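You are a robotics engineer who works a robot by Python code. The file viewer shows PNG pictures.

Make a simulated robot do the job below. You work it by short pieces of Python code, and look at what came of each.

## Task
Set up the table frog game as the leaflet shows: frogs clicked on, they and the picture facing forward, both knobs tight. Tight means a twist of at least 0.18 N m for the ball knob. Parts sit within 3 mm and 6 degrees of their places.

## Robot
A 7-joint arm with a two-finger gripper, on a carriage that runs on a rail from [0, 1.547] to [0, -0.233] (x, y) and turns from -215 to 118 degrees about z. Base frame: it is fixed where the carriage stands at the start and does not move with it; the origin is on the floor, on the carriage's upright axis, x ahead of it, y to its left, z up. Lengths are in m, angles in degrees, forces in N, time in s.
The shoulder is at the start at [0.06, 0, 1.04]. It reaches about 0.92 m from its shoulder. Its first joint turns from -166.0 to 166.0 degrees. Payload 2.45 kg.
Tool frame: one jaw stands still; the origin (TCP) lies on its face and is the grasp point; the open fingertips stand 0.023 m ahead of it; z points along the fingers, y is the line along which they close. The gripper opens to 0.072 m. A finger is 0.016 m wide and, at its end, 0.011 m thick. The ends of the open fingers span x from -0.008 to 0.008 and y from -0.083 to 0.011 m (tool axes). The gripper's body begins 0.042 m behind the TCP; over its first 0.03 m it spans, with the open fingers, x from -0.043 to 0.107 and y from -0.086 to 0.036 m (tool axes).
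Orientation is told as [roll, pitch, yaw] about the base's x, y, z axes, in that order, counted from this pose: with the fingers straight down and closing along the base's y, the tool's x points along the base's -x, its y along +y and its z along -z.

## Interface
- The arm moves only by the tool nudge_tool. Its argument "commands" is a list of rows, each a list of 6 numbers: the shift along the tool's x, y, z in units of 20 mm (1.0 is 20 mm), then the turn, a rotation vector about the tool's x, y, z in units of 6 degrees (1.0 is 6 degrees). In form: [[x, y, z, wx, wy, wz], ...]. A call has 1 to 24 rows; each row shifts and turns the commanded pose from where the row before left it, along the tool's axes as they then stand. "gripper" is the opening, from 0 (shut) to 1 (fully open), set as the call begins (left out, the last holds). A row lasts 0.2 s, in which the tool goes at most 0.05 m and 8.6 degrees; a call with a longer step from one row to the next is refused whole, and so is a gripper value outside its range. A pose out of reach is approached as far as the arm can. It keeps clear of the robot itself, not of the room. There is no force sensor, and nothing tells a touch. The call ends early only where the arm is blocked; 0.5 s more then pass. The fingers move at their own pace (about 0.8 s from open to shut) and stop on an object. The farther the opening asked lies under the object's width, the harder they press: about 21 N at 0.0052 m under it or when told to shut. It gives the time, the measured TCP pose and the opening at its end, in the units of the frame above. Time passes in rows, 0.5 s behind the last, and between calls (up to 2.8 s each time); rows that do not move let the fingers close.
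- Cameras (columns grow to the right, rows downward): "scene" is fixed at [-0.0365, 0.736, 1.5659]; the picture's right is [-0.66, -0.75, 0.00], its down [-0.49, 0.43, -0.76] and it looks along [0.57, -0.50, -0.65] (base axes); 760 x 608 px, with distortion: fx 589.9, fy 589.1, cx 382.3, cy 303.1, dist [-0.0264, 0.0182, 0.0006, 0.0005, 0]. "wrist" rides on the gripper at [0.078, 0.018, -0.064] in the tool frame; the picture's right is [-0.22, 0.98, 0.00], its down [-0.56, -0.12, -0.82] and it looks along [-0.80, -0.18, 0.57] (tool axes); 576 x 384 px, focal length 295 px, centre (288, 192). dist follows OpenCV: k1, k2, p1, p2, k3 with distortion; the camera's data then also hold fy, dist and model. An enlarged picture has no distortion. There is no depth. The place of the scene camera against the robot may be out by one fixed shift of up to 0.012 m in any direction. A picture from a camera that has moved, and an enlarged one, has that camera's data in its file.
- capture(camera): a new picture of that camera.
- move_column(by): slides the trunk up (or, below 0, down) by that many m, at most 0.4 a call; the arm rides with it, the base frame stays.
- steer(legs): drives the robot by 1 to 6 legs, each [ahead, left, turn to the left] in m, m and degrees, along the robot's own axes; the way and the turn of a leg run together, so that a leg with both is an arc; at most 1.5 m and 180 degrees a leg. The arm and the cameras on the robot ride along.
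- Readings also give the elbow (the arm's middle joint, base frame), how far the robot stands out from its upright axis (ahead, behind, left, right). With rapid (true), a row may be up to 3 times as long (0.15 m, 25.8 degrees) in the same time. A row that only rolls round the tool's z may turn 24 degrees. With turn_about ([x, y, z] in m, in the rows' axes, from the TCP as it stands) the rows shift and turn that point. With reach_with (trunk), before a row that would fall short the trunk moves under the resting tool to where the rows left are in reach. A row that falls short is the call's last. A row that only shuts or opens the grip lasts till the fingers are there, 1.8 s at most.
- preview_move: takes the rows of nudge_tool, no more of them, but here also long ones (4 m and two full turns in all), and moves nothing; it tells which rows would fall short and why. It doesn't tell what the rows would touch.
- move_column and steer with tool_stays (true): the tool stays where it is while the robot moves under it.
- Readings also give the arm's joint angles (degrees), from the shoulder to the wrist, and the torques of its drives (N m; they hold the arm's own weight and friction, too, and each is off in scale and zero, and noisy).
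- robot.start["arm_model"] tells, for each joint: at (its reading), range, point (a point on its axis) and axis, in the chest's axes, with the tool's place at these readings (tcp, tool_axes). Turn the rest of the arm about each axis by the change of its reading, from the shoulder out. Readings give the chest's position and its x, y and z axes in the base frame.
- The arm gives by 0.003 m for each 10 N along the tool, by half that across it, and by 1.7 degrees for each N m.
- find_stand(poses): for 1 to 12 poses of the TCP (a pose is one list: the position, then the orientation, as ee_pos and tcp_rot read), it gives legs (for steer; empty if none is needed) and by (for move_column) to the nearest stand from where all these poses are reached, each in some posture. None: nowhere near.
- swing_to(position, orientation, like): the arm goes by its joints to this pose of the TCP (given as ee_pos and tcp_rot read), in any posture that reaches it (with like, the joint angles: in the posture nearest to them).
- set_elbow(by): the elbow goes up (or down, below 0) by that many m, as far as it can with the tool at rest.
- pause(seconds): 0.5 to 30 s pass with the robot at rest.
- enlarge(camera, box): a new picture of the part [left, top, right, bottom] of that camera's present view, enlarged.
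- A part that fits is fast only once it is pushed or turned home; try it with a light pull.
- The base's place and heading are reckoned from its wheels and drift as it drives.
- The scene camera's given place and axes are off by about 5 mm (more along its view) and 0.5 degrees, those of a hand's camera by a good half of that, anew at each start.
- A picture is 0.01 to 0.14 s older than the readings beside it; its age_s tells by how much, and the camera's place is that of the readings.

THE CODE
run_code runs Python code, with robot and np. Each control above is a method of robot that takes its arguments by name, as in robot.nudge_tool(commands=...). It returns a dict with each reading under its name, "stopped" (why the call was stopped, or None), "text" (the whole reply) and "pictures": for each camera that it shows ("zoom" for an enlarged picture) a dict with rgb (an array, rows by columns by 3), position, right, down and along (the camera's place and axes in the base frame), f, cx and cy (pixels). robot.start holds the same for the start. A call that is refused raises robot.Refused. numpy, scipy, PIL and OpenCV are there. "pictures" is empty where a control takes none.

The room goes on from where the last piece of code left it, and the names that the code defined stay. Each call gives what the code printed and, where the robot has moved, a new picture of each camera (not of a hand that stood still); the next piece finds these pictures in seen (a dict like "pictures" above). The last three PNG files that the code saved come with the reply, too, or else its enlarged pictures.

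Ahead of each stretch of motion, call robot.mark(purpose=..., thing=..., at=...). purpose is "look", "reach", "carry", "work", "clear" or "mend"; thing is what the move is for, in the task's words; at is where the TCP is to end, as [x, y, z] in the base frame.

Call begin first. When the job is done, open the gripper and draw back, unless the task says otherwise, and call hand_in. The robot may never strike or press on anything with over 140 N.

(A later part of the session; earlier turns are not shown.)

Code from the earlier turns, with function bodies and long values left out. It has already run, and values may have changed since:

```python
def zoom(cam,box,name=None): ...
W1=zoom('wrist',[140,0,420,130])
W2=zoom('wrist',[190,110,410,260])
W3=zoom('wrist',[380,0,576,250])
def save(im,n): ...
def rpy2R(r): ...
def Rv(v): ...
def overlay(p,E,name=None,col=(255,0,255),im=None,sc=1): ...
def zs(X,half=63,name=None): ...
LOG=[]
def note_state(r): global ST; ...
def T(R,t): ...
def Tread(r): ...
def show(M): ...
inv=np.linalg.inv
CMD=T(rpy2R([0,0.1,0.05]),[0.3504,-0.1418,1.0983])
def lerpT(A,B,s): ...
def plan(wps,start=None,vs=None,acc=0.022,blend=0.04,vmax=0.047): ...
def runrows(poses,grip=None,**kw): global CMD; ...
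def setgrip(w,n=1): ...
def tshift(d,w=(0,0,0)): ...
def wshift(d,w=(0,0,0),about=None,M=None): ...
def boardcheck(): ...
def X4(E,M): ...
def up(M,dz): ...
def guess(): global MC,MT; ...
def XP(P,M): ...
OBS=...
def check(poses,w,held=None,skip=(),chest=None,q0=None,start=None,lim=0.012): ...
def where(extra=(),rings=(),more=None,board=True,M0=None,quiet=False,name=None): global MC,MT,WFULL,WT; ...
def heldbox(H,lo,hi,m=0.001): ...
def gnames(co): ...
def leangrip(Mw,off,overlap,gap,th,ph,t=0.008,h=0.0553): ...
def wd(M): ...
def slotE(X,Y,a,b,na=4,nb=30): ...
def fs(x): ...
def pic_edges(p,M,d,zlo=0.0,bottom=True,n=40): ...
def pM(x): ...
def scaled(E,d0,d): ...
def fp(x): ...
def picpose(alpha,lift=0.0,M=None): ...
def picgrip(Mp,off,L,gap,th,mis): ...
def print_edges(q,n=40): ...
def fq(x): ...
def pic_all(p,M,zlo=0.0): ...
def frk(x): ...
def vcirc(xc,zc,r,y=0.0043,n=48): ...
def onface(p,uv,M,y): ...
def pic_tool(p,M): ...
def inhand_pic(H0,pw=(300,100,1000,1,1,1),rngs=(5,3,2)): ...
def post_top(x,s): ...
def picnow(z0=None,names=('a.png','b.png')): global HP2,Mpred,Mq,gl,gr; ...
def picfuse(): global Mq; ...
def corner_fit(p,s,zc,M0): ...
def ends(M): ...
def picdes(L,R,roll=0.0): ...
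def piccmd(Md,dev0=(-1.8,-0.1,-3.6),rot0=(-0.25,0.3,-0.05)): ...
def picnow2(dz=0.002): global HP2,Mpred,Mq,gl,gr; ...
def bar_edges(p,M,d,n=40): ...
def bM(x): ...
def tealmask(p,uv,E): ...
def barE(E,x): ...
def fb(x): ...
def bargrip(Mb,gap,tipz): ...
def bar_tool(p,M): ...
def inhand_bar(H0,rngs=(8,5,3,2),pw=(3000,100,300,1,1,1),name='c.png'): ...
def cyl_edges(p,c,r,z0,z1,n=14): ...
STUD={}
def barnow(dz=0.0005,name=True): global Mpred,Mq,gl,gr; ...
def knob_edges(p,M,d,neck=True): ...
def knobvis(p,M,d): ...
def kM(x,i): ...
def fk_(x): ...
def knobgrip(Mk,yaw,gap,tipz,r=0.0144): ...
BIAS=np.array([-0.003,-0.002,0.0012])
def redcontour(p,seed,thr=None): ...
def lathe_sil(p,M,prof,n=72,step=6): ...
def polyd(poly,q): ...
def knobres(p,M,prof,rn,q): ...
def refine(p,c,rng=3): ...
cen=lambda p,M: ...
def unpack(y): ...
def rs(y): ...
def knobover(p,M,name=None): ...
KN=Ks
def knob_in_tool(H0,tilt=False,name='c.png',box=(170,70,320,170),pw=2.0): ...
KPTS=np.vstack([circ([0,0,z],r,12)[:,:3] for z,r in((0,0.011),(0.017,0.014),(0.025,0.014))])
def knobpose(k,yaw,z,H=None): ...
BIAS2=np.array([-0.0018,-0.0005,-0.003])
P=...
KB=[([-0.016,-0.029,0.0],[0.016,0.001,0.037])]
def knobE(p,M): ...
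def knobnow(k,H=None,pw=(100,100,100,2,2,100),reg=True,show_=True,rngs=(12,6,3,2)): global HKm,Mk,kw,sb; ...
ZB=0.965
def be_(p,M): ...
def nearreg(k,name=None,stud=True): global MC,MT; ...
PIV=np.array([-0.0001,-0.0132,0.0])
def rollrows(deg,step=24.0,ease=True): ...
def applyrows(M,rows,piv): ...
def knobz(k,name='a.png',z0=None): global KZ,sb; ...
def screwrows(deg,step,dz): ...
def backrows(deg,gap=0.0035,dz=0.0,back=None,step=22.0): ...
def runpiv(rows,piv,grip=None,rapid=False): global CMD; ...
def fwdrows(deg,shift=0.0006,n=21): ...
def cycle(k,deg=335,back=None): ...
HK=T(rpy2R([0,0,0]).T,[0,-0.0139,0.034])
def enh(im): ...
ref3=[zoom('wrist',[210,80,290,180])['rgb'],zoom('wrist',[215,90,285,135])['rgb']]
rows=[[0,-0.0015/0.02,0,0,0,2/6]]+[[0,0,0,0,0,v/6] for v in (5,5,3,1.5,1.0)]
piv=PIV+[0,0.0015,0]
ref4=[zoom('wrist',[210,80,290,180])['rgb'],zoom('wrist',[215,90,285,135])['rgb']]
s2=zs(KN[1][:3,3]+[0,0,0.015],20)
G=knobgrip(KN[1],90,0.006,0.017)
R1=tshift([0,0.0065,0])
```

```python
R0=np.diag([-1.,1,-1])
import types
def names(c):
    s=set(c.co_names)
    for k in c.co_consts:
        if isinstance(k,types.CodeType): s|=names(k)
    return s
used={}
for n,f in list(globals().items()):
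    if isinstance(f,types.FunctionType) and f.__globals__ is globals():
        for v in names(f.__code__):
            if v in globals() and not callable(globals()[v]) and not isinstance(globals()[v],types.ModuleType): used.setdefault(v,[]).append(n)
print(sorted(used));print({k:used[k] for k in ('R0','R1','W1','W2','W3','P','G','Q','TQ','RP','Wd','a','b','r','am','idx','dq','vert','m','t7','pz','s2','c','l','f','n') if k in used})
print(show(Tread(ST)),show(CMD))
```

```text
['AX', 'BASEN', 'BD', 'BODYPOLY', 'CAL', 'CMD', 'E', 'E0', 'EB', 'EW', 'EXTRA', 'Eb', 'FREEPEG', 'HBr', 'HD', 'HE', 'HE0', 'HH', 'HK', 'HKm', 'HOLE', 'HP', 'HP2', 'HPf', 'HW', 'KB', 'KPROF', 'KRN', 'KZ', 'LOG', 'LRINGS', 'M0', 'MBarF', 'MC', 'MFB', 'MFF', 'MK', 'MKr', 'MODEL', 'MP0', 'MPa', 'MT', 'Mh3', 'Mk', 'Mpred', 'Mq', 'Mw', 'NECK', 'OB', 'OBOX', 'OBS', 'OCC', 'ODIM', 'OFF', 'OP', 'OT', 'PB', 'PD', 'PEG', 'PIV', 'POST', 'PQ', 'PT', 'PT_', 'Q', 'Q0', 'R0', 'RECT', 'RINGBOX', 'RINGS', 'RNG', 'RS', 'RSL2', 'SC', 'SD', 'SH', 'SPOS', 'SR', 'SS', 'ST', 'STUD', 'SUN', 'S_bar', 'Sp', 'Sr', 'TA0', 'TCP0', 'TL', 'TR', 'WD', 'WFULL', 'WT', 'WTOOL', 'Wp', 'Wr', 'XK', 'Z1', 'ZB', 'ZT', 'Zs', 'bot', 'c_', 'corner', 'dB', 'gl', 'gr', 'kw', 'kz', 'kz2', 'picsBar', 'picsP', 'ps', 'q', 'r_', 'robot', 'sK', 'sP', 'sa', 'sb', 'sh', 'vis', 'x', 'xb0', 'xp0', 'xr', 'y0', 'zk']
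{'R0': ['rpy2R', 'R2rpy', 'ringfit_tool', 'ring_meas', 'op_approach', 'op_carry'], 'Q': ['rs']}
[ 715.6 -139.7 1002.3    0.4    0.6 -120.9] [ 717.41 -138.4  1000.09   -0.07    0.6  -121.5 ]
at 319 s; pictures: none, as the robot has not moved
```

```python
Ra=tshift([0,0.0015,0]);Rb=tshift([0,0.0065,0])
G=knobgrip(KN[1],90,0.006,0.017);G[:3,3]-=BIAS;G[:3,:3]=Rv([0.5,-0.2,0.2])@G[:3,:3]
W1=up(Rb,0.05)
W2=T(rpy2R([0,0,-15]),[0.555,-0.265,1.02])
W3=up(G,0.075)
P=plan([W1,W2,W3,G],start=Rb,vs=[0.03,None,None,0.022],blend=[0.018,0.08,0.035])
check(P,0.044,start=Rb,lim=0.02)
for M in P[::3]: print(show(M))
```

```text
33 rows; ik err 0.0000 q end [  62.   55.   12.   97.  -28.   35. -137.] min q4 41 min|q6| 35 q7 range -139.0 79.0
  close: [(('fix', 'knob1'), np.float64(0.0), 0), (('fix', 'knob2'), np.float64(2.9), 31), (('mov', 'knob1'), np.float64(5.2), 0), (('mov', 'knob2'), np.float64(12.0), 32), (('fix', 'table'), np.float64(14.7), 32), (('mov', 'table'), np.float64(14.9), 32), (('fix', 'topbar'), np.float64(15.8), 0), (('mov', 'topbar'), np.float64(16.3), 0), (('fix', 'studR'), np.float64(16.4), 0)]
[ 722.96 -141.8  1011.2    -0.07    0.6  -121.5 ]
[ 702.85 -156.55 1046.48   -0.01    0.55 -108.75]
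[ 665.52 -183.93 1039.8     0.08    0.42  -85.08]
[ 628.19 -211.31 1033.11    0.12    0.27  -61.41]
[ 590.86 -238.7  1026.42    0.08    0.12  -37.74]
[ 553.23 -266.05 1015.38    0.03   -0.01  -14.07]
[ 514.31 -293.28  985.57    0.05   -0.14    9.6 ]
[ 475.15 -320.49  952.45    0.03   -0.28   33.27]
[ 436.   -347.7   919.33   -0.04   -0.4    56.95]
[ 396.85 -374.91  886.21   -0.15   -0.48   80.62]
[ 381.   -385.92  830.53   -0.2    -0.5    90.2 ]
at 319 s; pictures: none, as the robot has not moved
```

```python
robot.mark(purpose='clear',thing='ball knob',at=[float(v) for v in P[8][:3,3]])
runrows([Ra,Ra,lerpT(Ra,Rb,0.5),Rb]+P[:9],0.044)
robot.mark(purpose='reach',thing='second ball knob',at=[float(v) for v in G[:3,3]])
runrows(P[9:])
H0=inv(guess())@KN[1];print(show(guess()),(XP(np.array([[0,0,0.0206]]),H0)[0]*1000).round(2))
```

```text
t 322.0 p [0.6392, -0.2021, 1.0358] rpy [0.2, 0.1, -69.2] w 0.0436 q [17.8, 45.5, -10.9, 66.2, -14.7, 81.5, 17.2] stop None
  rows 13 read-cmd mm [-1.4  0.1  0.5] deg [-0.18 -0.16  0.1 ] tq [-0.93, -22.55, -1.5, -7.32, 0.01, 0.17, -0.05]
t 327.3 p [0.3784, -0.3877, 0.8014] rpy [0.0, -0.1, 90.1] w 0.0436 q [67.9, 56.2, 21.5, 97.2, -43.4, 38.6, -126.8] stop None
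  rows 24 read-cmd mm [-2.6 -1.8  3.6] deg [-0.4  0.2 -0.1] tq [-0.87, -21.37, 3.09, -4.83, 0.16, -0.02, -0.11]
[ 375.42 -386.46  798.88    0.     -0.1    90.1 ] [  1.53 -18.18  19.28]
at 327 s; pictures: scene, wrist
```

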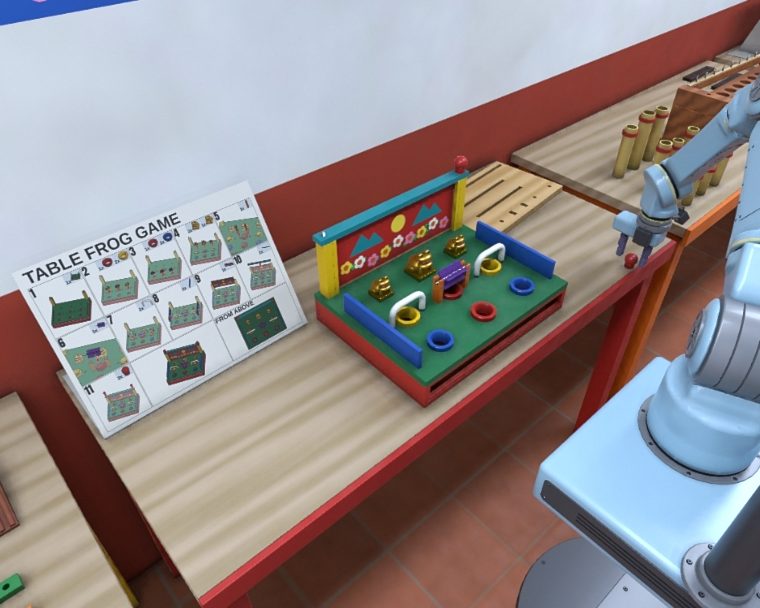

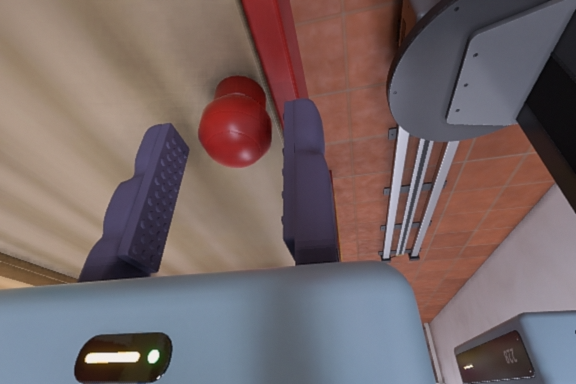

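```python
H0=inv(guess())@KN[1];H0[:3,3]+=[-0.001,-0.002,0.001]
H=knob_in_tool(H0,box=(170,60,320,175))
s2=zs(KN[1][:3,3]+[0,0,0.02],24);overlay(s2,X4(knobE(s2,KN[1]),KN[1]),'a.png')
boardcheck()
```

```text
ball in tool [  0.28 -19.98  20.5 ] axis tilt (deg to x,y) [-0.1  0. ] n 201 med 0.28
n 198 rms 0.32
board shift mm/deg [ 0.0922 -0.0882 -0.0182]
at 327 s; pictures: c.png, a.png
```

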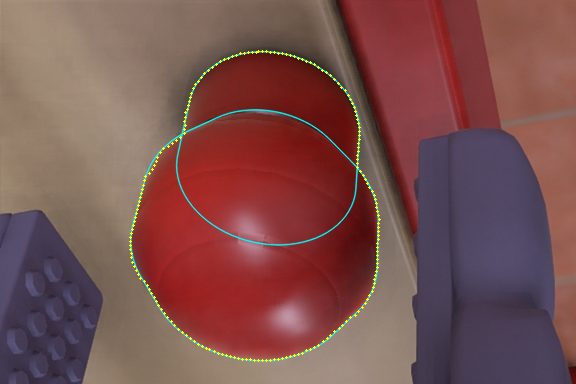

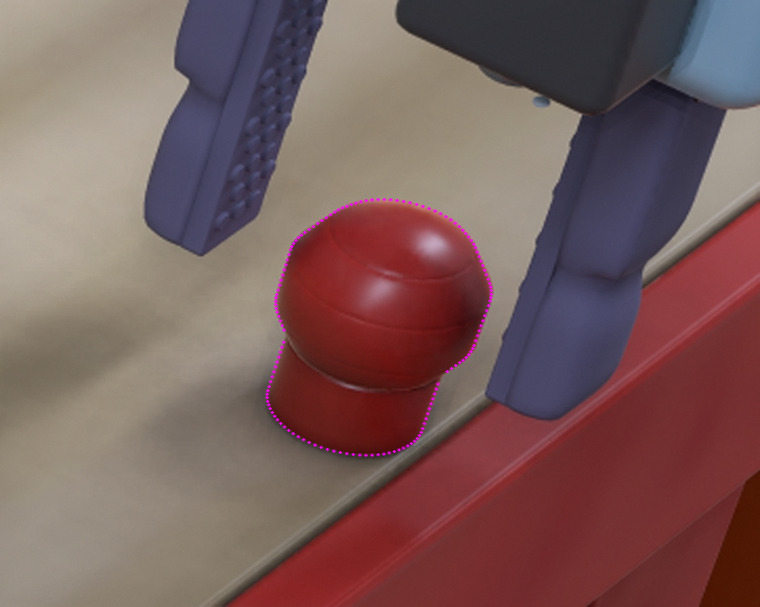

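```python
Gk=tshift([0.0003,-0.0054,0.0062],[0,0,0])
robot.mark(purpose='reach',thing='second ball knob',at=[float(v) for v in Gk[:3,3]])
runrows([lerpT(CMD,Gk,0.55),Gk])
H0=H.copy();H0[:3,3]-=[0.0003,-0.0054,0.0062]
H=knob_in_tool(H0,box=(175,65,325,180))
```

```text
t 328.2 p [0.3848, -0.3873, 0.795] rpy [0.0, -0.1, 90.0] w 0.0436 q [67.1, 57.3, 21.2, 96.1, -43.4, 38.5, -126.3] stop None
  rows 2 read-cmd mm [-1.6 -1.1  3.4] deg [-0.4  0.2 -0.2] tq [-1.15, -21.26, 2.89, -4.52, 0.1, -0.23, -0.05]
ball in tool [  0.19 -14.06  14.03] axis tilt (deg to x,y) [-0.1  0. ] n 163 med 0.30
at 328 s; pictures: scene, wrist, c.png
```

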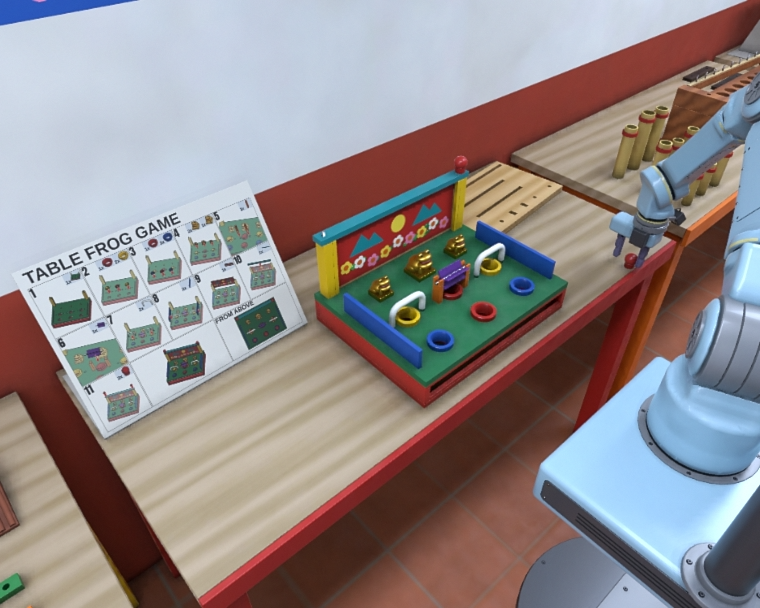

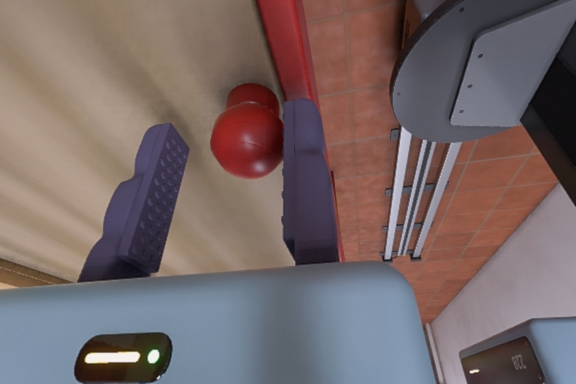

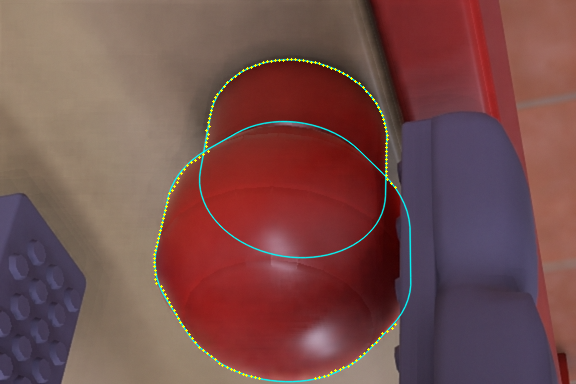

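```python
setgrip(0)
H0=H.copy();H0[1,3]+=0.0008
H=knob_in_tool(H0,tilt=True,box=(175,65,325,180))
print(HK.round(4));print(H.round(4))
```

```text
t 328.9 p [0.3848, -0.3871, 0.7947] rpy [-0.4, 0.1, 90.0] w 0.0266 q [67.1, 57.1, 21.1, 96.6, -43.5, 37.6, -125.7] stop None
  rows 1 read-cmd mm [-1.6 -0.9  3.1] deg [-0.6 -0.2 -0.2] tq [-0.61, -21.56, 3.2, -4.49, 0.14, -0.06, -0.12]
ball in tool [ -0.16 -13.26  13.92] axis tilt (deg to x,y) [-1.03 -0.25] n 116 med 0.31
[[-1.      0.      0.      0.    ]
 [ 0.      1.      0.     -0.0139]
 [ 0.      0.     -1.      0.034 ]
 [ 0.      0.      0.      1.    ]]
[[ 0.0018 -0.9998 -0.0181  0.0002]
 [-1.     -0.0017 -0.0043 -0.0132]
 [ 0.0043  0.0181 -0.9998  0.0345]
 [ 0.      0.      0.      1.    ]]
at 329 s; pictures: scene, wrist, c.png
```

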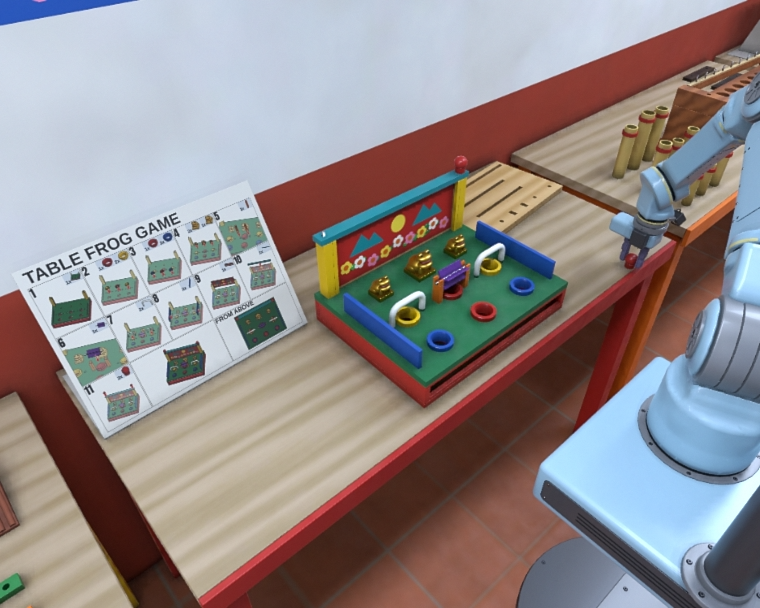

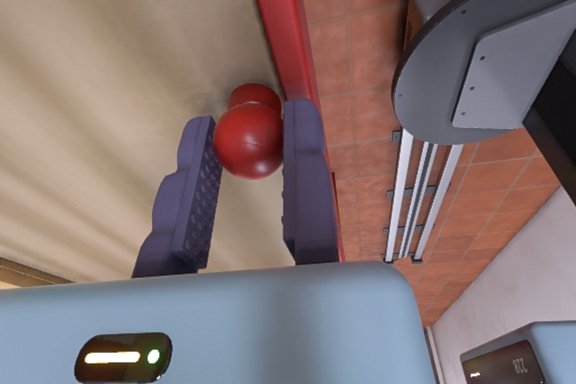

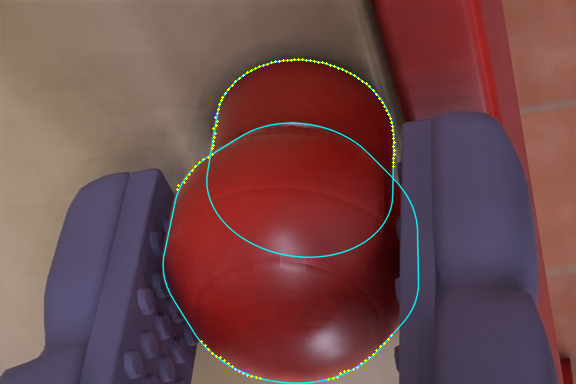

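```python
HK=T(np.diag([-1.,1,-1]),[0,-0.0132,0.0345]);OBS.pop('knob2',None)
print(BIAS2)
for yaw in (145,150,155,160):
    Hv=knobpose('L',yaw,0.9805);Hv[:3,3]-=BIAS2
    A1=up(CMD,0.09)
    A2=T(rpy2R([0,0,90+(yaw-90)*0.35]),[0.50,-0.15,0.99])
    A3=up(Hv,0.03)
    P=plan([A1,A2,A3,Hv],vs=[0.035,None,None,0.014],blend=[0.045,0.10,0.02])
    print(yaw);check(P,0.027,held=XP(KPTS,HK),lim=0.03)
```

```text
[-0.0018 -0.0005 -0.003 ]
145
21 rows; ik err 0.0000 q end [ -10.   52.   11.   57.  -34.   86. -150.] min q4 55 min|q6| 37 q7 range -152.0 -132.0
  close: [(('held', 'table'), np.float64(0.9), 0), (('held', 'studL'), np.float64(9.9), 20), (('fix', 'table'), np.float64(12.3), 0), (('mov', 'table'), np.float64(12.4), 0), (('held', 'topbar'), np.float64(18.5), 20), (('fix', 'studL'), np.float64(21.5), 20), (('mov', 'studL'), np.float64(22.9), 20)]
150
21 rows; ik err 0.0000 q end [ -10.   52.   11.   56.  -34.   86. -155.] min q4 55 min|q6| 37 q7 range -157.0 -132.0
  close: [(('held', 'table'), np.float64(0.9), 0), (('held', 'studL'), np.float64(10.0), 20), (('fix', 'table'), np.float64(12.3), 0), (('mov', 'table'), np.float64(12.4), 0), (('held', 'topbar'), np.float64(18.5), 20), (('fix', 'studL'), np.float64(21.5), 20), (('mov', 'studL'), np.float64(22.8), 20)]
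155
21 rows; ik err 0.0000 q end [ -10.   52.   11.   56.  -34.   86. -161.] min q4 55 min|q6| 37 q7 range -162.0 -132.0
  close: [(('held', 'table'), np.float64(0.9), 0), (('held', 'studL'), np.float64(10.1), 20), (('fix', 'table'), np.float64(12.3), 0), (('mov', 'table'), np.float64(12.4), 0), (('held', 'topbar'), np.float64(18.5), 20), (('fix', 'studL'), np.float64(21.6), 20), (('mov', 'studL'), np.float64(22.8), 20)]
160
21 rows; ik err 0.0000 q end [ -10.   52.   11.   56.  -34.   86. -166.] min q4 54 min|q6| 37 q7 range -167.0 -132.0
  close: [(('held', 'table'), np.float64(0.9), 0), (('held', 'studL'), np.float64(10.0), 20), (('fix', 'table'), np.float64(12.3), 0), (('mov', 'table'), np.float64(12.4), 0), (('held', 'topbar'), np.float64(18.5), 20), (('fix', 'studL'), np.float64(21.7), 20), (('mov', 'studL'), np.float64(22.8), 20)]
at 329 s; pictures: none, as the robot has not moved
```

```python
yaw=150
Hv=knobpose('L',yaw,0.9800);Hv[:3,3]-=[-0.0018,-0.0003,-0.0005];Hv[:3,:3]=Rv([0.35,0,0])@Hv[:3,:3]
A1=up(CMD,0.09);A2=T(rpy2R([0,0,111]),[0.50,-0.15,0.99]);A3=up(Hv,0.03)
P=plan([A1,A2,A3,Hv],vs=[0.035,None,None,0.014],blend=[0.045,0.10,0.02])
check(P,0.027,held=XP(KPTS,HK),lim=0.012)
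robot.mark(purpose='carry',thing='second ball knob',at=[float(v) for v in Hv[:3,3]])
runrows(P)
where(extra=KB);nearreg('L',name='c.png');knobnow('L',reg=False)
```

```text
21 rows; ik err 0.0000 q end [ -10.   52.   11.   57.  -33.   85. -155.] min q4 55 min|q6| 37 q7 range -157.0 -132.0
  close: [(('held', 'table'), np.float64(0.8), 0), (('held', 'studL'), np.float64(7.6), 20)]
t 333.6 p [0.6982, 0.2154, 1.0139] rpy [-0.4, -0.2, 149.9] w 0.0266 q [0.9, 55.5, 37.3, 57.8, -57.1, 89.5, -145.4] stop None
  rows 21 read-cmd mm [-1.5 -0.1 -1.1] deg [ 0.1  -0.03 -0.1 ] tq [-0.91, -23.08, 3.9, -7.03, 0.09, 0.04, -0.15]
n 353 rms 0.46
tool W [ 693.22  213.   1013.11   -0.43   -0.29  149.74] true-cmd [-1.73 -2.53 -1.89] [ 0.17  0.04 -0.26] sd [0.03 0.14 0.08 0.04 0.01 0.02]
n 95 rms 0.54
near shift [ 0.18 -0.2  -0.    0.   -0.    0.  ] true-cmd [-1.55 -2.73 -1.89]
n 209 rms 0.51
part [700.05 224.64 978.44] [  0.16   0.1  149.74] moved [ 0.01  0.12 -0.27 -0.7  -0.03 -0.  ] sd [0.02 0.03 0.01 0.1  0.08 0.01]
knob base - stud/bar top [ 0.3  -2.03 13.44] axis [-0.    0.19] ball in tool [ -0.18 -13.52  14.17]
at 334 s; pictures: scene, wrist, c.png, a.png, b.png
```

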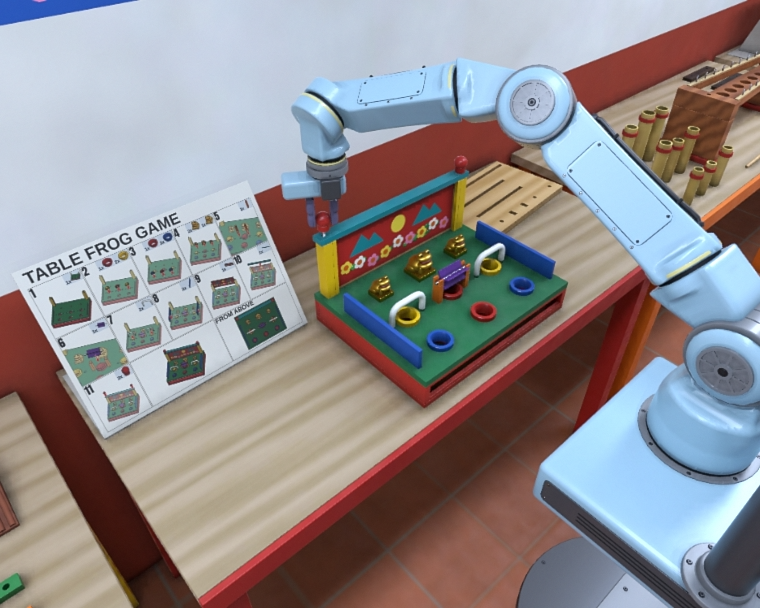

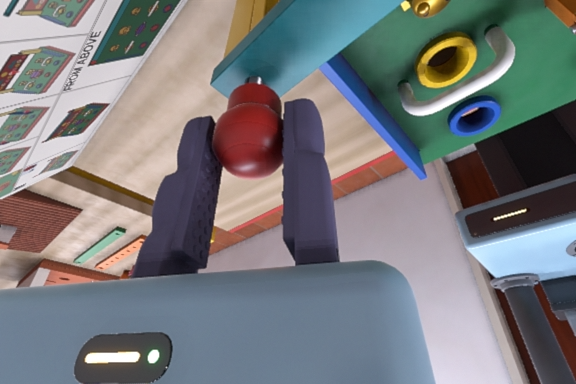

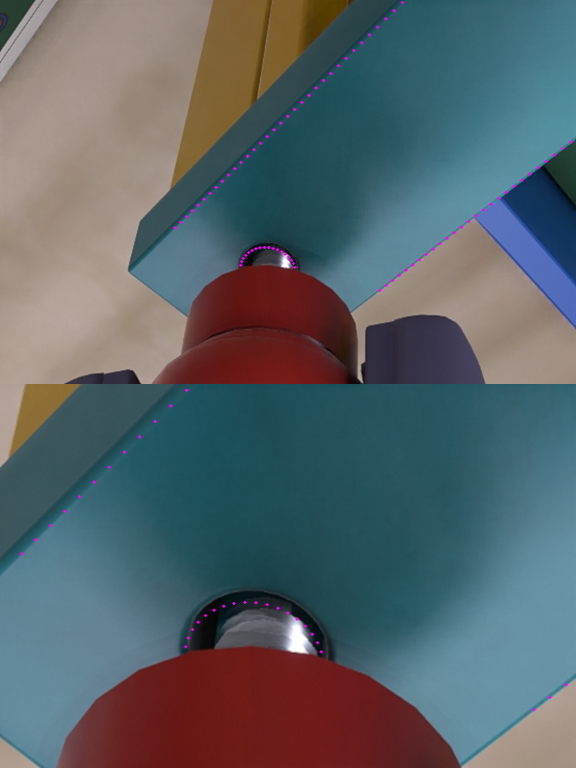

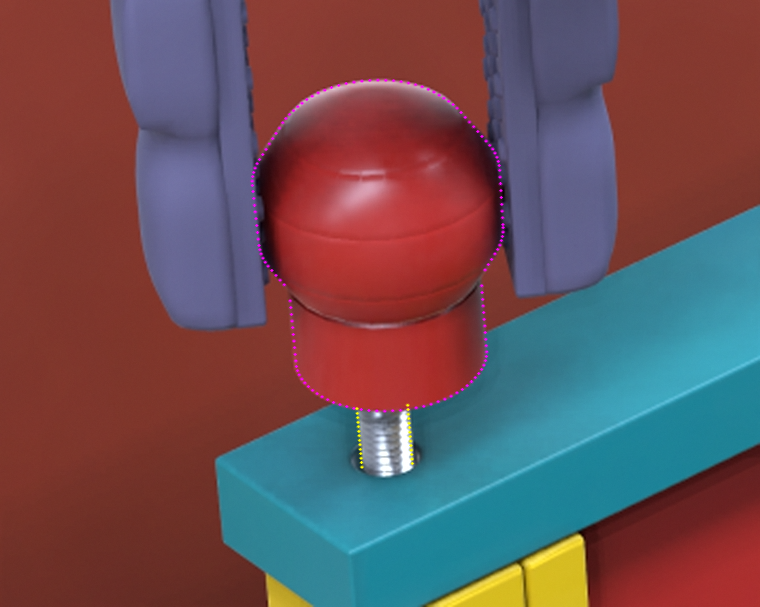

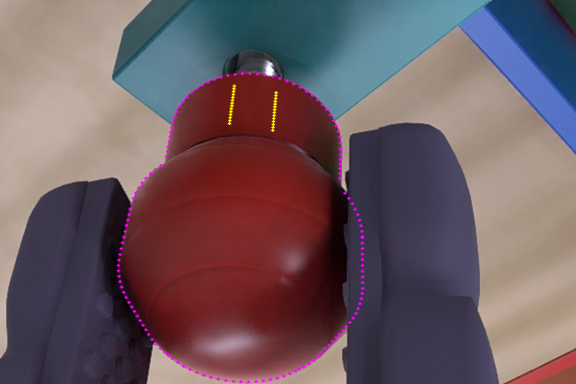

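```python
print(ST["joints allow a turn about the tool's z of"])
for back,fw in ((15,375),(20,385),(10,370)):
    rows=rollrows(-back,24,ease=False)+rollrows(fw,20)
    try:
        r=robot.preview_move(commands=rows);print(back,fw,len(rows),r['text'])
    except robot.Refused as e: print('ref',e)
for l in LOG[158:169]: print(l['tcp_rot'],l['joint angles'],l.get("joints allow a turn about the tool's z of"))
```

```text
[360.0, -30.0]
15 375 21 every row is in reach
20 385 22 every row is in reach
10 370 21 every row is in reach
[-0.4, 0.1, 124.1] [27.5, 53.9, 25.7, 57.7, -46.2, 85.6, -154.1] [360.0, -20.0]
[0.5, 0.1, -80.0] [9.7, 56.6, -14.1, 49.2, -13.8, 89.4, 32.8] [200.0, -220.0]
[-0.6, 0.3, 152.4] [-0.5, 59.0, -44.3, 55.5, 11.0, 92.4, 144.4] [80.0, -350.0]
[-0.4, -0.1, 123.6] [28.1, 54.2, 26.9, 58.2, -47.2, 85.3, -152.9] [360.0, -20.0]
[0.0, 0.2, 148.7] [-0.7, 58.9, -44.1, 55.9, 10.3, 92.1, 148.2] [80.0, -360.0]
[-0.4, 0.0, 123.7] [27.7, 53.9, 26.0, 58.1, -46.5, 85.3, -153.5] [360.0, -20.0]
[-0.2, 0.4, 148.9] [-0.9, 59.1, -44.9, 56.0, 11.3, 92.3, 147.5] [80.0, -350.0]
[-0.4, 0.0, 124.0] [27.8, 54.2, 26.3, 57.9, -46.8, 85.5, -153.6] [360.0, -20.0]
[-0.6, 0.3, 148.9] [-0.8, 59.0, -44.6, 56.0, 11.2, 92.1, 147.6] [80.0, -360.0]
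[-0.1, 0.0, 123.9] [28.0, 54.4, 26.9, 57.9, -47.5, 85.8, -153.4] [360.0, -20.0]
[0.3, 0.2, -62.8] [11.4, 56.3, -9.0, 49.7, -17.8, 88.5, 18.1] [220.0, -200.0]
at 334 s; pictures: scene, wrist
```

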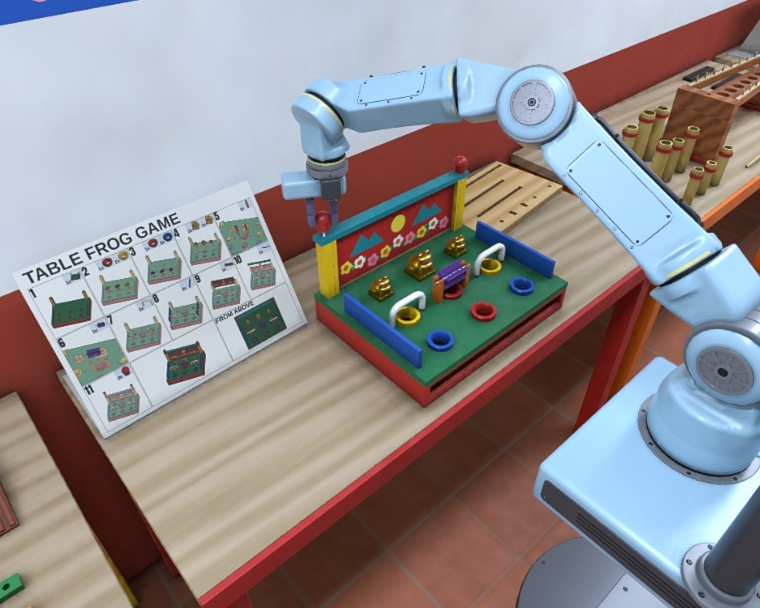

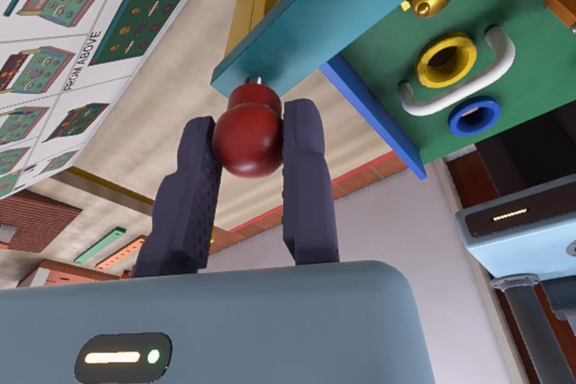

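```python
Ht=CMD@T(np.eye(3),PIV)@T(Rv([0,0,-8]),[0,0,0])@T(np.eye(3),-PIV);Ht[:3,3]+=[-0.0003,0.0018,-0.0032]
robot.mark(purpose='carry',thing='second ball knob',at=[float(v) for v in Ht[:3,3]])
runrows([lerpT(CMD,Ht,0.55),Ht])
where(extra=KB);nearreg('L',name=None);knobnow('L',reg=False)
```

```text
t 334.2 p [0.6991, 0.215, 1.0118] rpy [-0.2, 0.3, 157.6] w 0.0266 q [0.9, 55.8, 37.9, 57.8, -58.1, 89.3, -152.6] stop None
  rows 2 read-cmd mm [-2.  -1.5  0. ] deg [-0.28 -0.35 -0.4 ] tq [-1.06, -23.35, 4.42, -7.1, 0.11, -0.13, -0.08]
n 365 rms 0.44
tool W [ 694.76  213.57 1010.52   -0.23    0.19  157.35] true-cmd [-1.56 -2.97 -1.27] [-0.2  -0.26 -0.65] sd [0.03 0.1  0.07 0.03 0.01 0.01]
n 88 rms 0.58
near shift [-0.04  0.49 -0.    0.   -0.    0.  ] true-cmd [-1.6  -2.48 -1.27]
n 196 rms 0.54
part [700.01 226.32 975.93] [ -0.08   0.49 157.35] moved [ 0.06 -0.02 -0.14 -0.26 -0.22 -0.  ] sd [0.02 0.02 0.01 0.11 0.1  0.01]
knob base - stud/bar top [ 0.26 -0.35 10.93] axis [-0.48  0.11] ball in tool [ -0.05 -13.26  14.04]
at 334 s; pictures: scene, wrist, a.png, b.png
```

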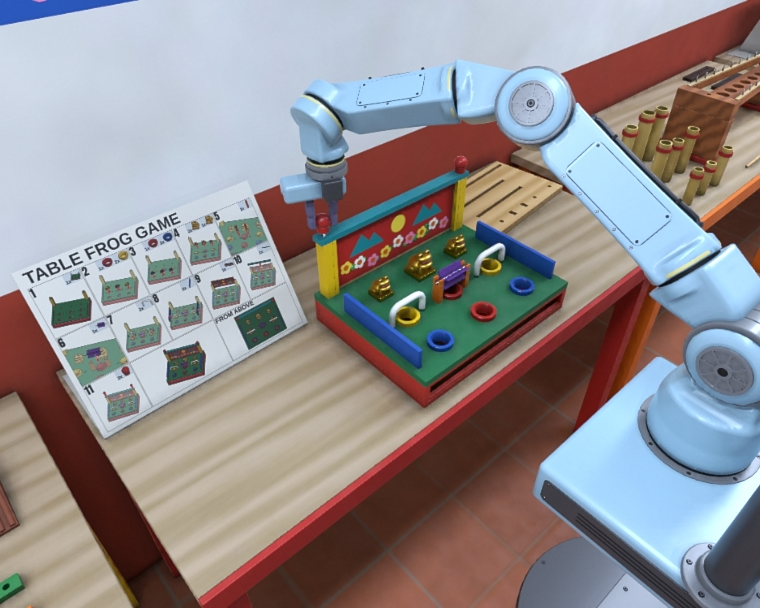

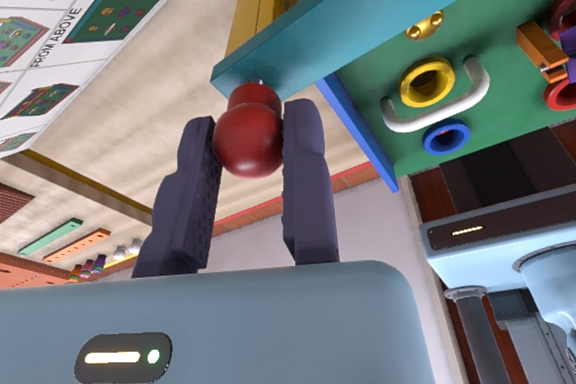

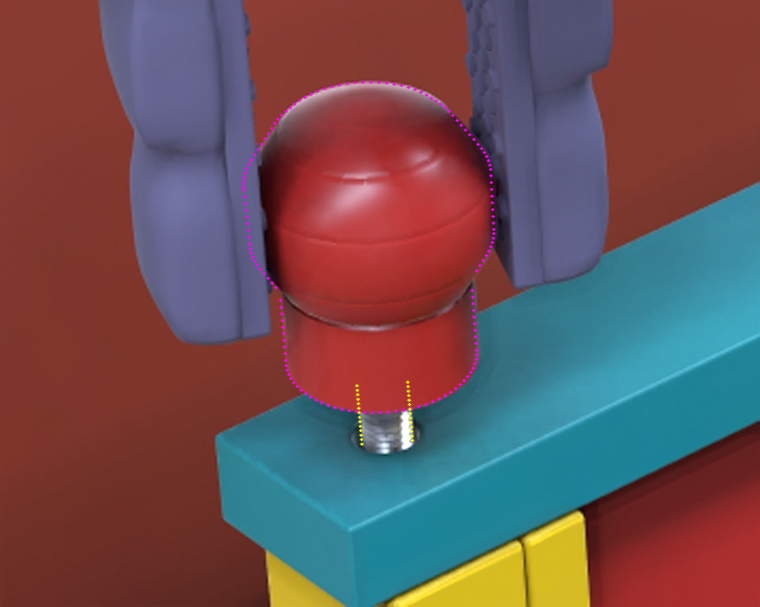

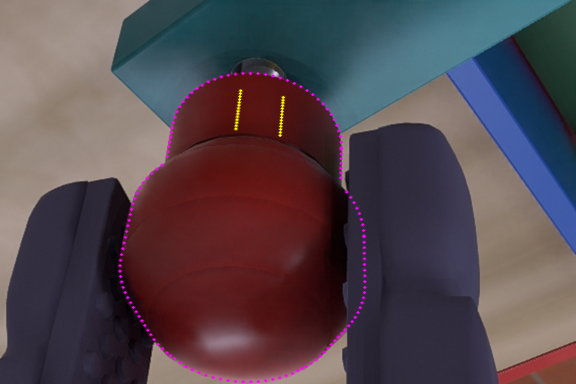

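```python
Ht=wshift([-0.0002,0.0004,-0.0086]);Hm=wshift([-0.0002,0.0004,-0.0028]);Hn=wshift([-0.0002,0.0004,-0.0060])
robot.mark(purpose='carry',thing='second ball knob',at=[float(v) for v in Ht[:3,3]])
runrows([Hm,Hn,Ht])
where(extra=KB);nearreg('L',name=None,stud=False);knobnow('L',reg=False);KZ=Mk[2,3]-ZB;knobz('L',name=None)
```

```text
t 334.9 p [0.6999, 0.214, 1.0052] rpy [-0.1, 0.5, 157.7] w 0.0266 q [1.0, 56.2, 37.8, 58.3, -58.0, 88.2, -151.9] stop None
  rows 3 read-cmd mm [-1.  -2.9  2. ] deg [-0.45 -0.5  -0.3 ] tq [-1.53, -20.07, 3.43, -5.04, 0.38, 0.26, -0.06]
n 363 rms 0.44
tool W [ 695.17  213.41 1004.16   -0.3     0.34  157.53] true-cmd [-0.95 -3.53  0.97] [-0.2  -0.43 -0.47] sd [0.03 0.1  0.07 0.03 0.01 0.01]
n 44 rms 0.59
near shift [ 0.12 -0.   -0.    0.   -0.    0.  ] true-cmd [-0.83 -3.53  0.97]
n 214 rms 0.53
part [700.49 225.84 969.12] [  0.33   0.2  157.54] moved [-0.09  0.14 -0.61 -0.53  0.38 -0.  ] sd [0.02 0.03 0.01 0.1  0.1  0.01]
knob base - stud/bar top [ 0.74 -0.83  4.12] axis [-0.05  0.38] ball in tool [ -0.09 -13.52  14.51]
knob base over bar 4.77 mm, sideways 0.25, n 120
at 335 s; pictures: scene, wrist, a.png, b.png
```

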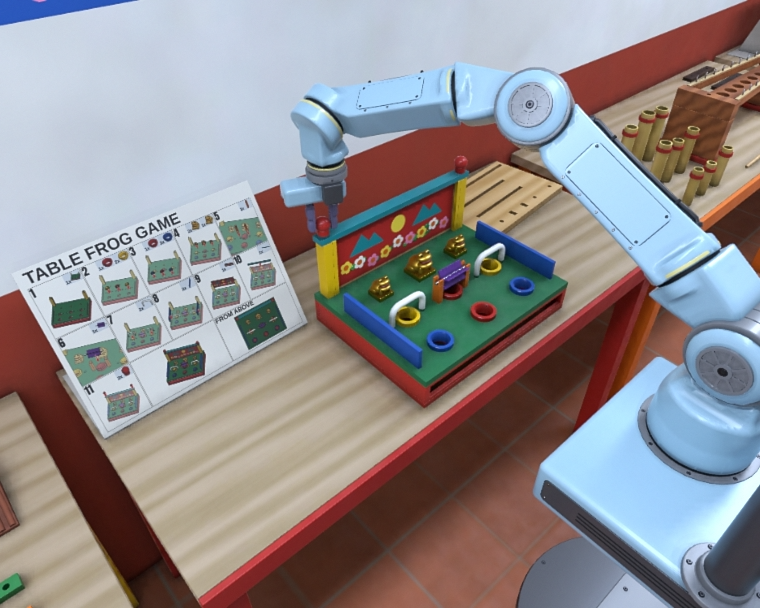

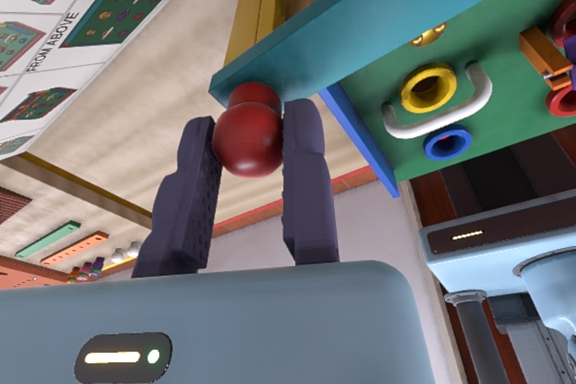

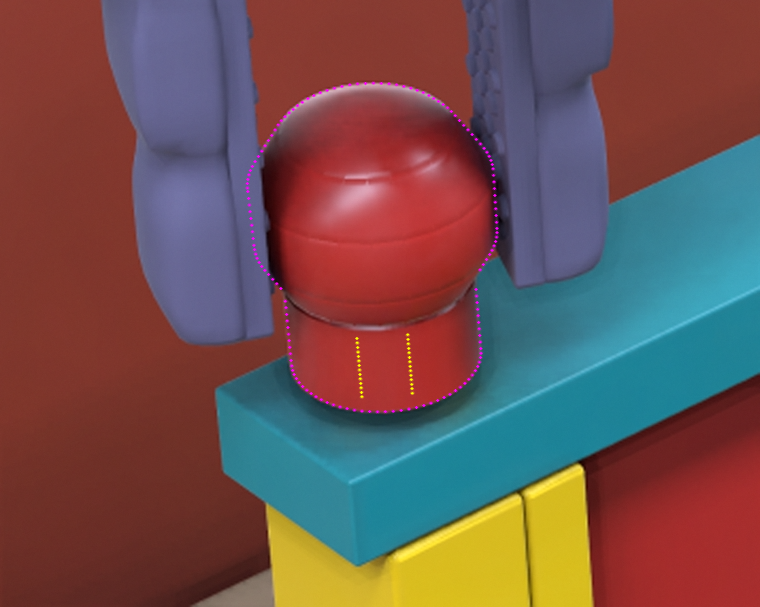

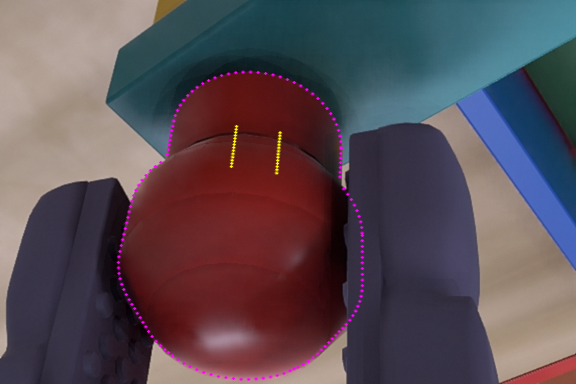

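```python
rows=fwdrows(375,0,n=23)[2:]
d=CMD[:3,:3].T@np.array([-0.0003,0.0005,0]);rows[0][0]+=d[0]/0.02;rows[0][1]+=d[1]/0.02
PP_=applyrows(CMD,rows,PIV);check(PP_,0.027,skip=('studL','topbar','postL'),lim=0.04)
robot.mark(purpose='work',thing='second ball knob',at=[float(v) for v in PP_[-1][:3,3]])
runpiv(rows,PIV,rapid=True)
z0=KZ;knobz('L',z0=KZ-0.001);print('sank',(z0-KZ)*1000,ST["joints allow a turn about the tool's z of"])
where(extra=KB);knobnow('L',reg=False,show_=False)
```

```text
23 rows; ik err 0.0001 q end [-39.  66. -68.  58.  26. 103. 172.] min q4 48 min|q6| 82 q7 range -151.0 172.0
  close: [(('fix', 'picture'), np.float64(26.1), 21), (('mov', 'picture'), np.float64(26.6), 11)]
t 340.1 p [0.6969, 0.2164, 1.0049] rpy [-0.2, 0.0, 142.8] w 0.0266 q [-39.4, 65.4, -66.8, 59.0, 25.5, 102.0, 172.4] stop None
  rows 23 read-cmd mm [-0.7 -2.7  2.7] deg [-0.19 -0.12 -0.2 ] tq [-2.68, -22.89, -6.15, -4.29, 0.25, 1.3, -0.11]
knob base over bar 3.70 mm, sideways 0.11, n 121
sank 1.0713748743953118 [40.0, -360.0]
n 344 rms 0.47
tool W [ 692.06  215.25 1002.65   -0.13   -0.15  142.69] true-cmd [-0.74 -3.87  0.49] [-0.16  0.04 -0.31] sd [0.03 0.15 0.07 0.04 0.01 0.02]
n 197 rms 0.52
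part [700.2  226.12 968.19] [ -0.05  -0.31 142.69] moved [ 0.16  0.25  0.01  0.03  0.18 -0.  ] sd [0.03 0.04 0.01 0.12 0.09 0.01]
knob base - stud/bar top [ 0.45 -0.55  3.19] axis [ 0.22 -0.22] ball in tool [  0.03 -13.53  13.89]
at 340 s; pictures: scene, wrist, a.png
```

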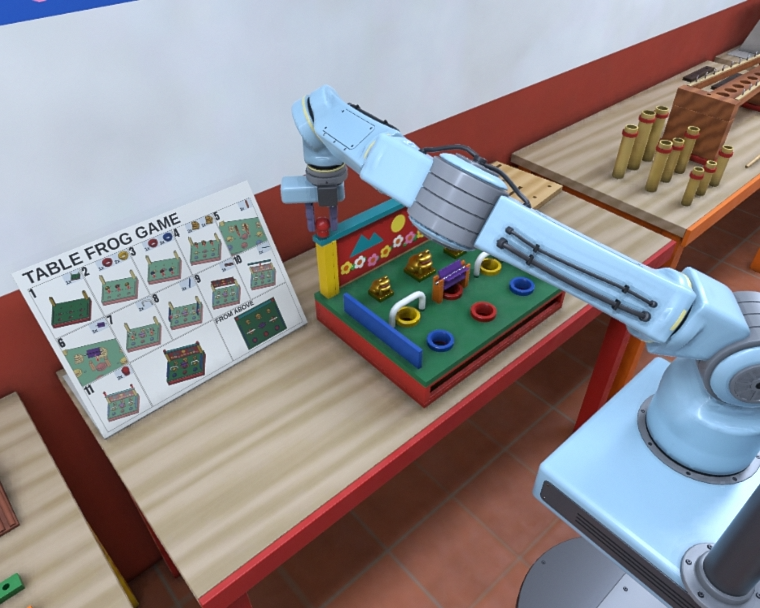

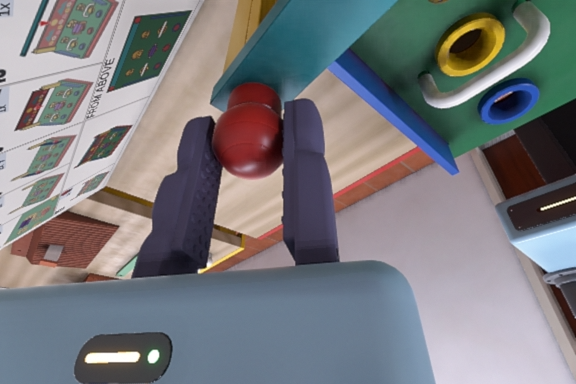

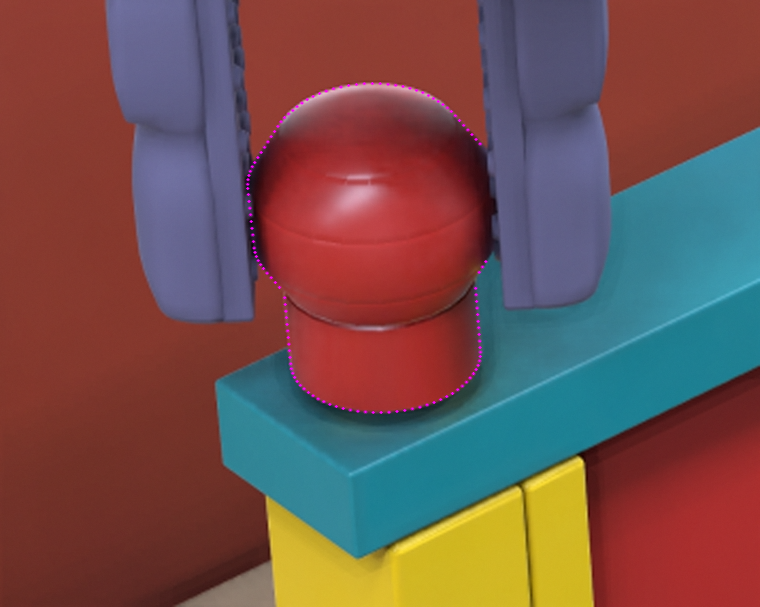

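```python
rows=backrows(383,0.004,dz=0.0,back=0.0035);piv=PIV+[0,-0.004,0];print(len(rows))
robot.mark(purpose='reach',thing='second ball knob',at=[float(v) for v in applyrows(CMD,rows,piv)[-1][:3,3]])
runpiv(rows,piv,grip=0.037,rapid=True)
z0=KZ;knobz('L',name=None);print(ST["joints allow a turn about the tool's z of"])
H0=T(np.diag([-1.,1,-1]),[0,-0.0137,0.034]);H=knob_in_tool(H0,box=(175,65,325,180))
boardcheck()
```

```text
23
t 345.3 p [0.6994, 0.2155, 1.0033] rpy [0.2, -0.1, 165.8] w 0.0366 q [-6.2, 53.6, 20.1, 57.3, -41.7, 85.3, -166.8] stop None
  rows 23 read-cmd mm [-2.8 -0.9  1.1] deg [-0.52  0.15 -0.2 ] tq [-3.13, -23.67, 3.4, -8.03, 0.56, -0.32, -0.16]
knob base over bar 3.74 mm, sideways 0.20, n 152
[360.0, -10.0]
ball in tool [  1.64 -13.6   12.59] axis tilt (deg to x,y) [-0.  0.] n 123 med 0.39
n 195 rms 0.31
board shift mm/deg [ 0.0776 -0.073  -0.015 ]
at 345 s; pictures: scene, wrist, c.png
```

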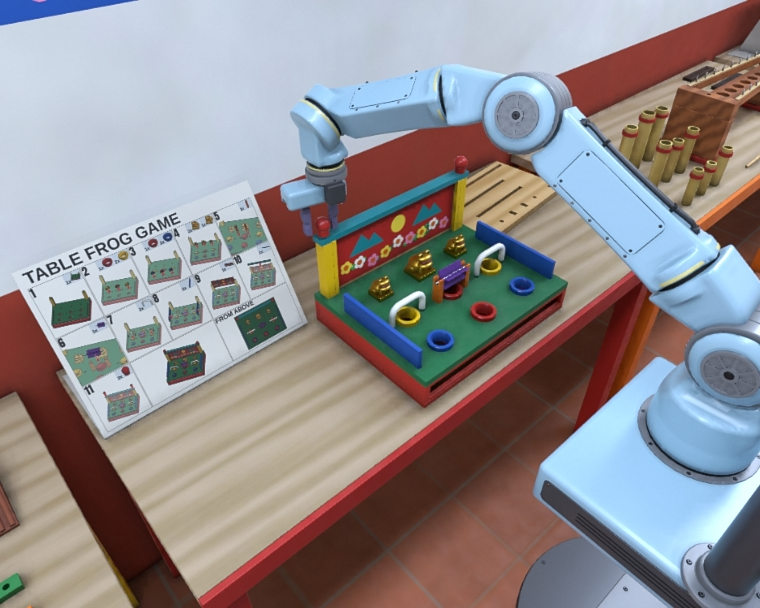

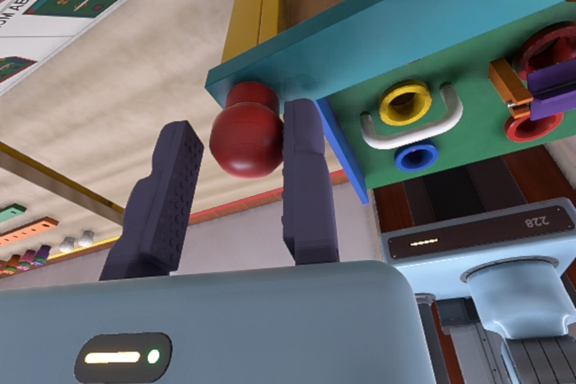

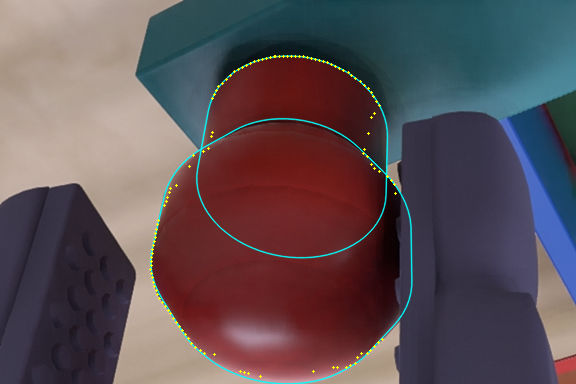

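```python
def stroke(k,deg,dx=0.0,dy=0.0,dz=0.0,thing='second ball knob'):
    rows=fwdrows(deg,0,n=22);rows[0]=[dx/0.02,dy/0.02,dz/0.02,0,0,0];rows[1]=[0]*6
    robot.mark(purpose='work',thing=thing,at=[float(v) for v in applyrows(CMD,rows,PIV)[-1][:3,3]])
    runpiv(rows,PIV,grip=0.0,rapid=True)
    z0=KZ;knobz(k,z0=KZ-deg/360000);print('sank %.2f of %.2f'%((z0-KZ)*1000,deg/360))
stroke('L',382,dx=0.0014,dy=0.0002)
H0=T(np.diag([-1.,1,-1]),[0,-0.0132,0.0335]);H=knob_in_tool(H0,box=(175,65,325,180))
```

```text
t 350.6 p [0.6977, 0.2155, 1.0011] rpy [-0.2, 0.2, 144.0] w 0.0264 q [-40.3, 67.8, -71.6, 59.1, 28.8, 104.6, 168.6] stop None
  rows 24 read-cmd mm [-1.3 -2.5  0. ] deg [-0.31 -0.28 -0.  ] tq [-0.65, -22.77, -6.22, -3.38, 0.39, 0.14, -0.15]
knob base over bar 2.67 mm, sideways 0.13, n 114
sank 1.07 of 1.06
ball in tool [  0.37 -13.08  12.42] axis tilt (deg to x,y) [ 0. -0.] n 112 med 0.86
at 351 s; pictures: scene, wrist, a.png, c.png
```

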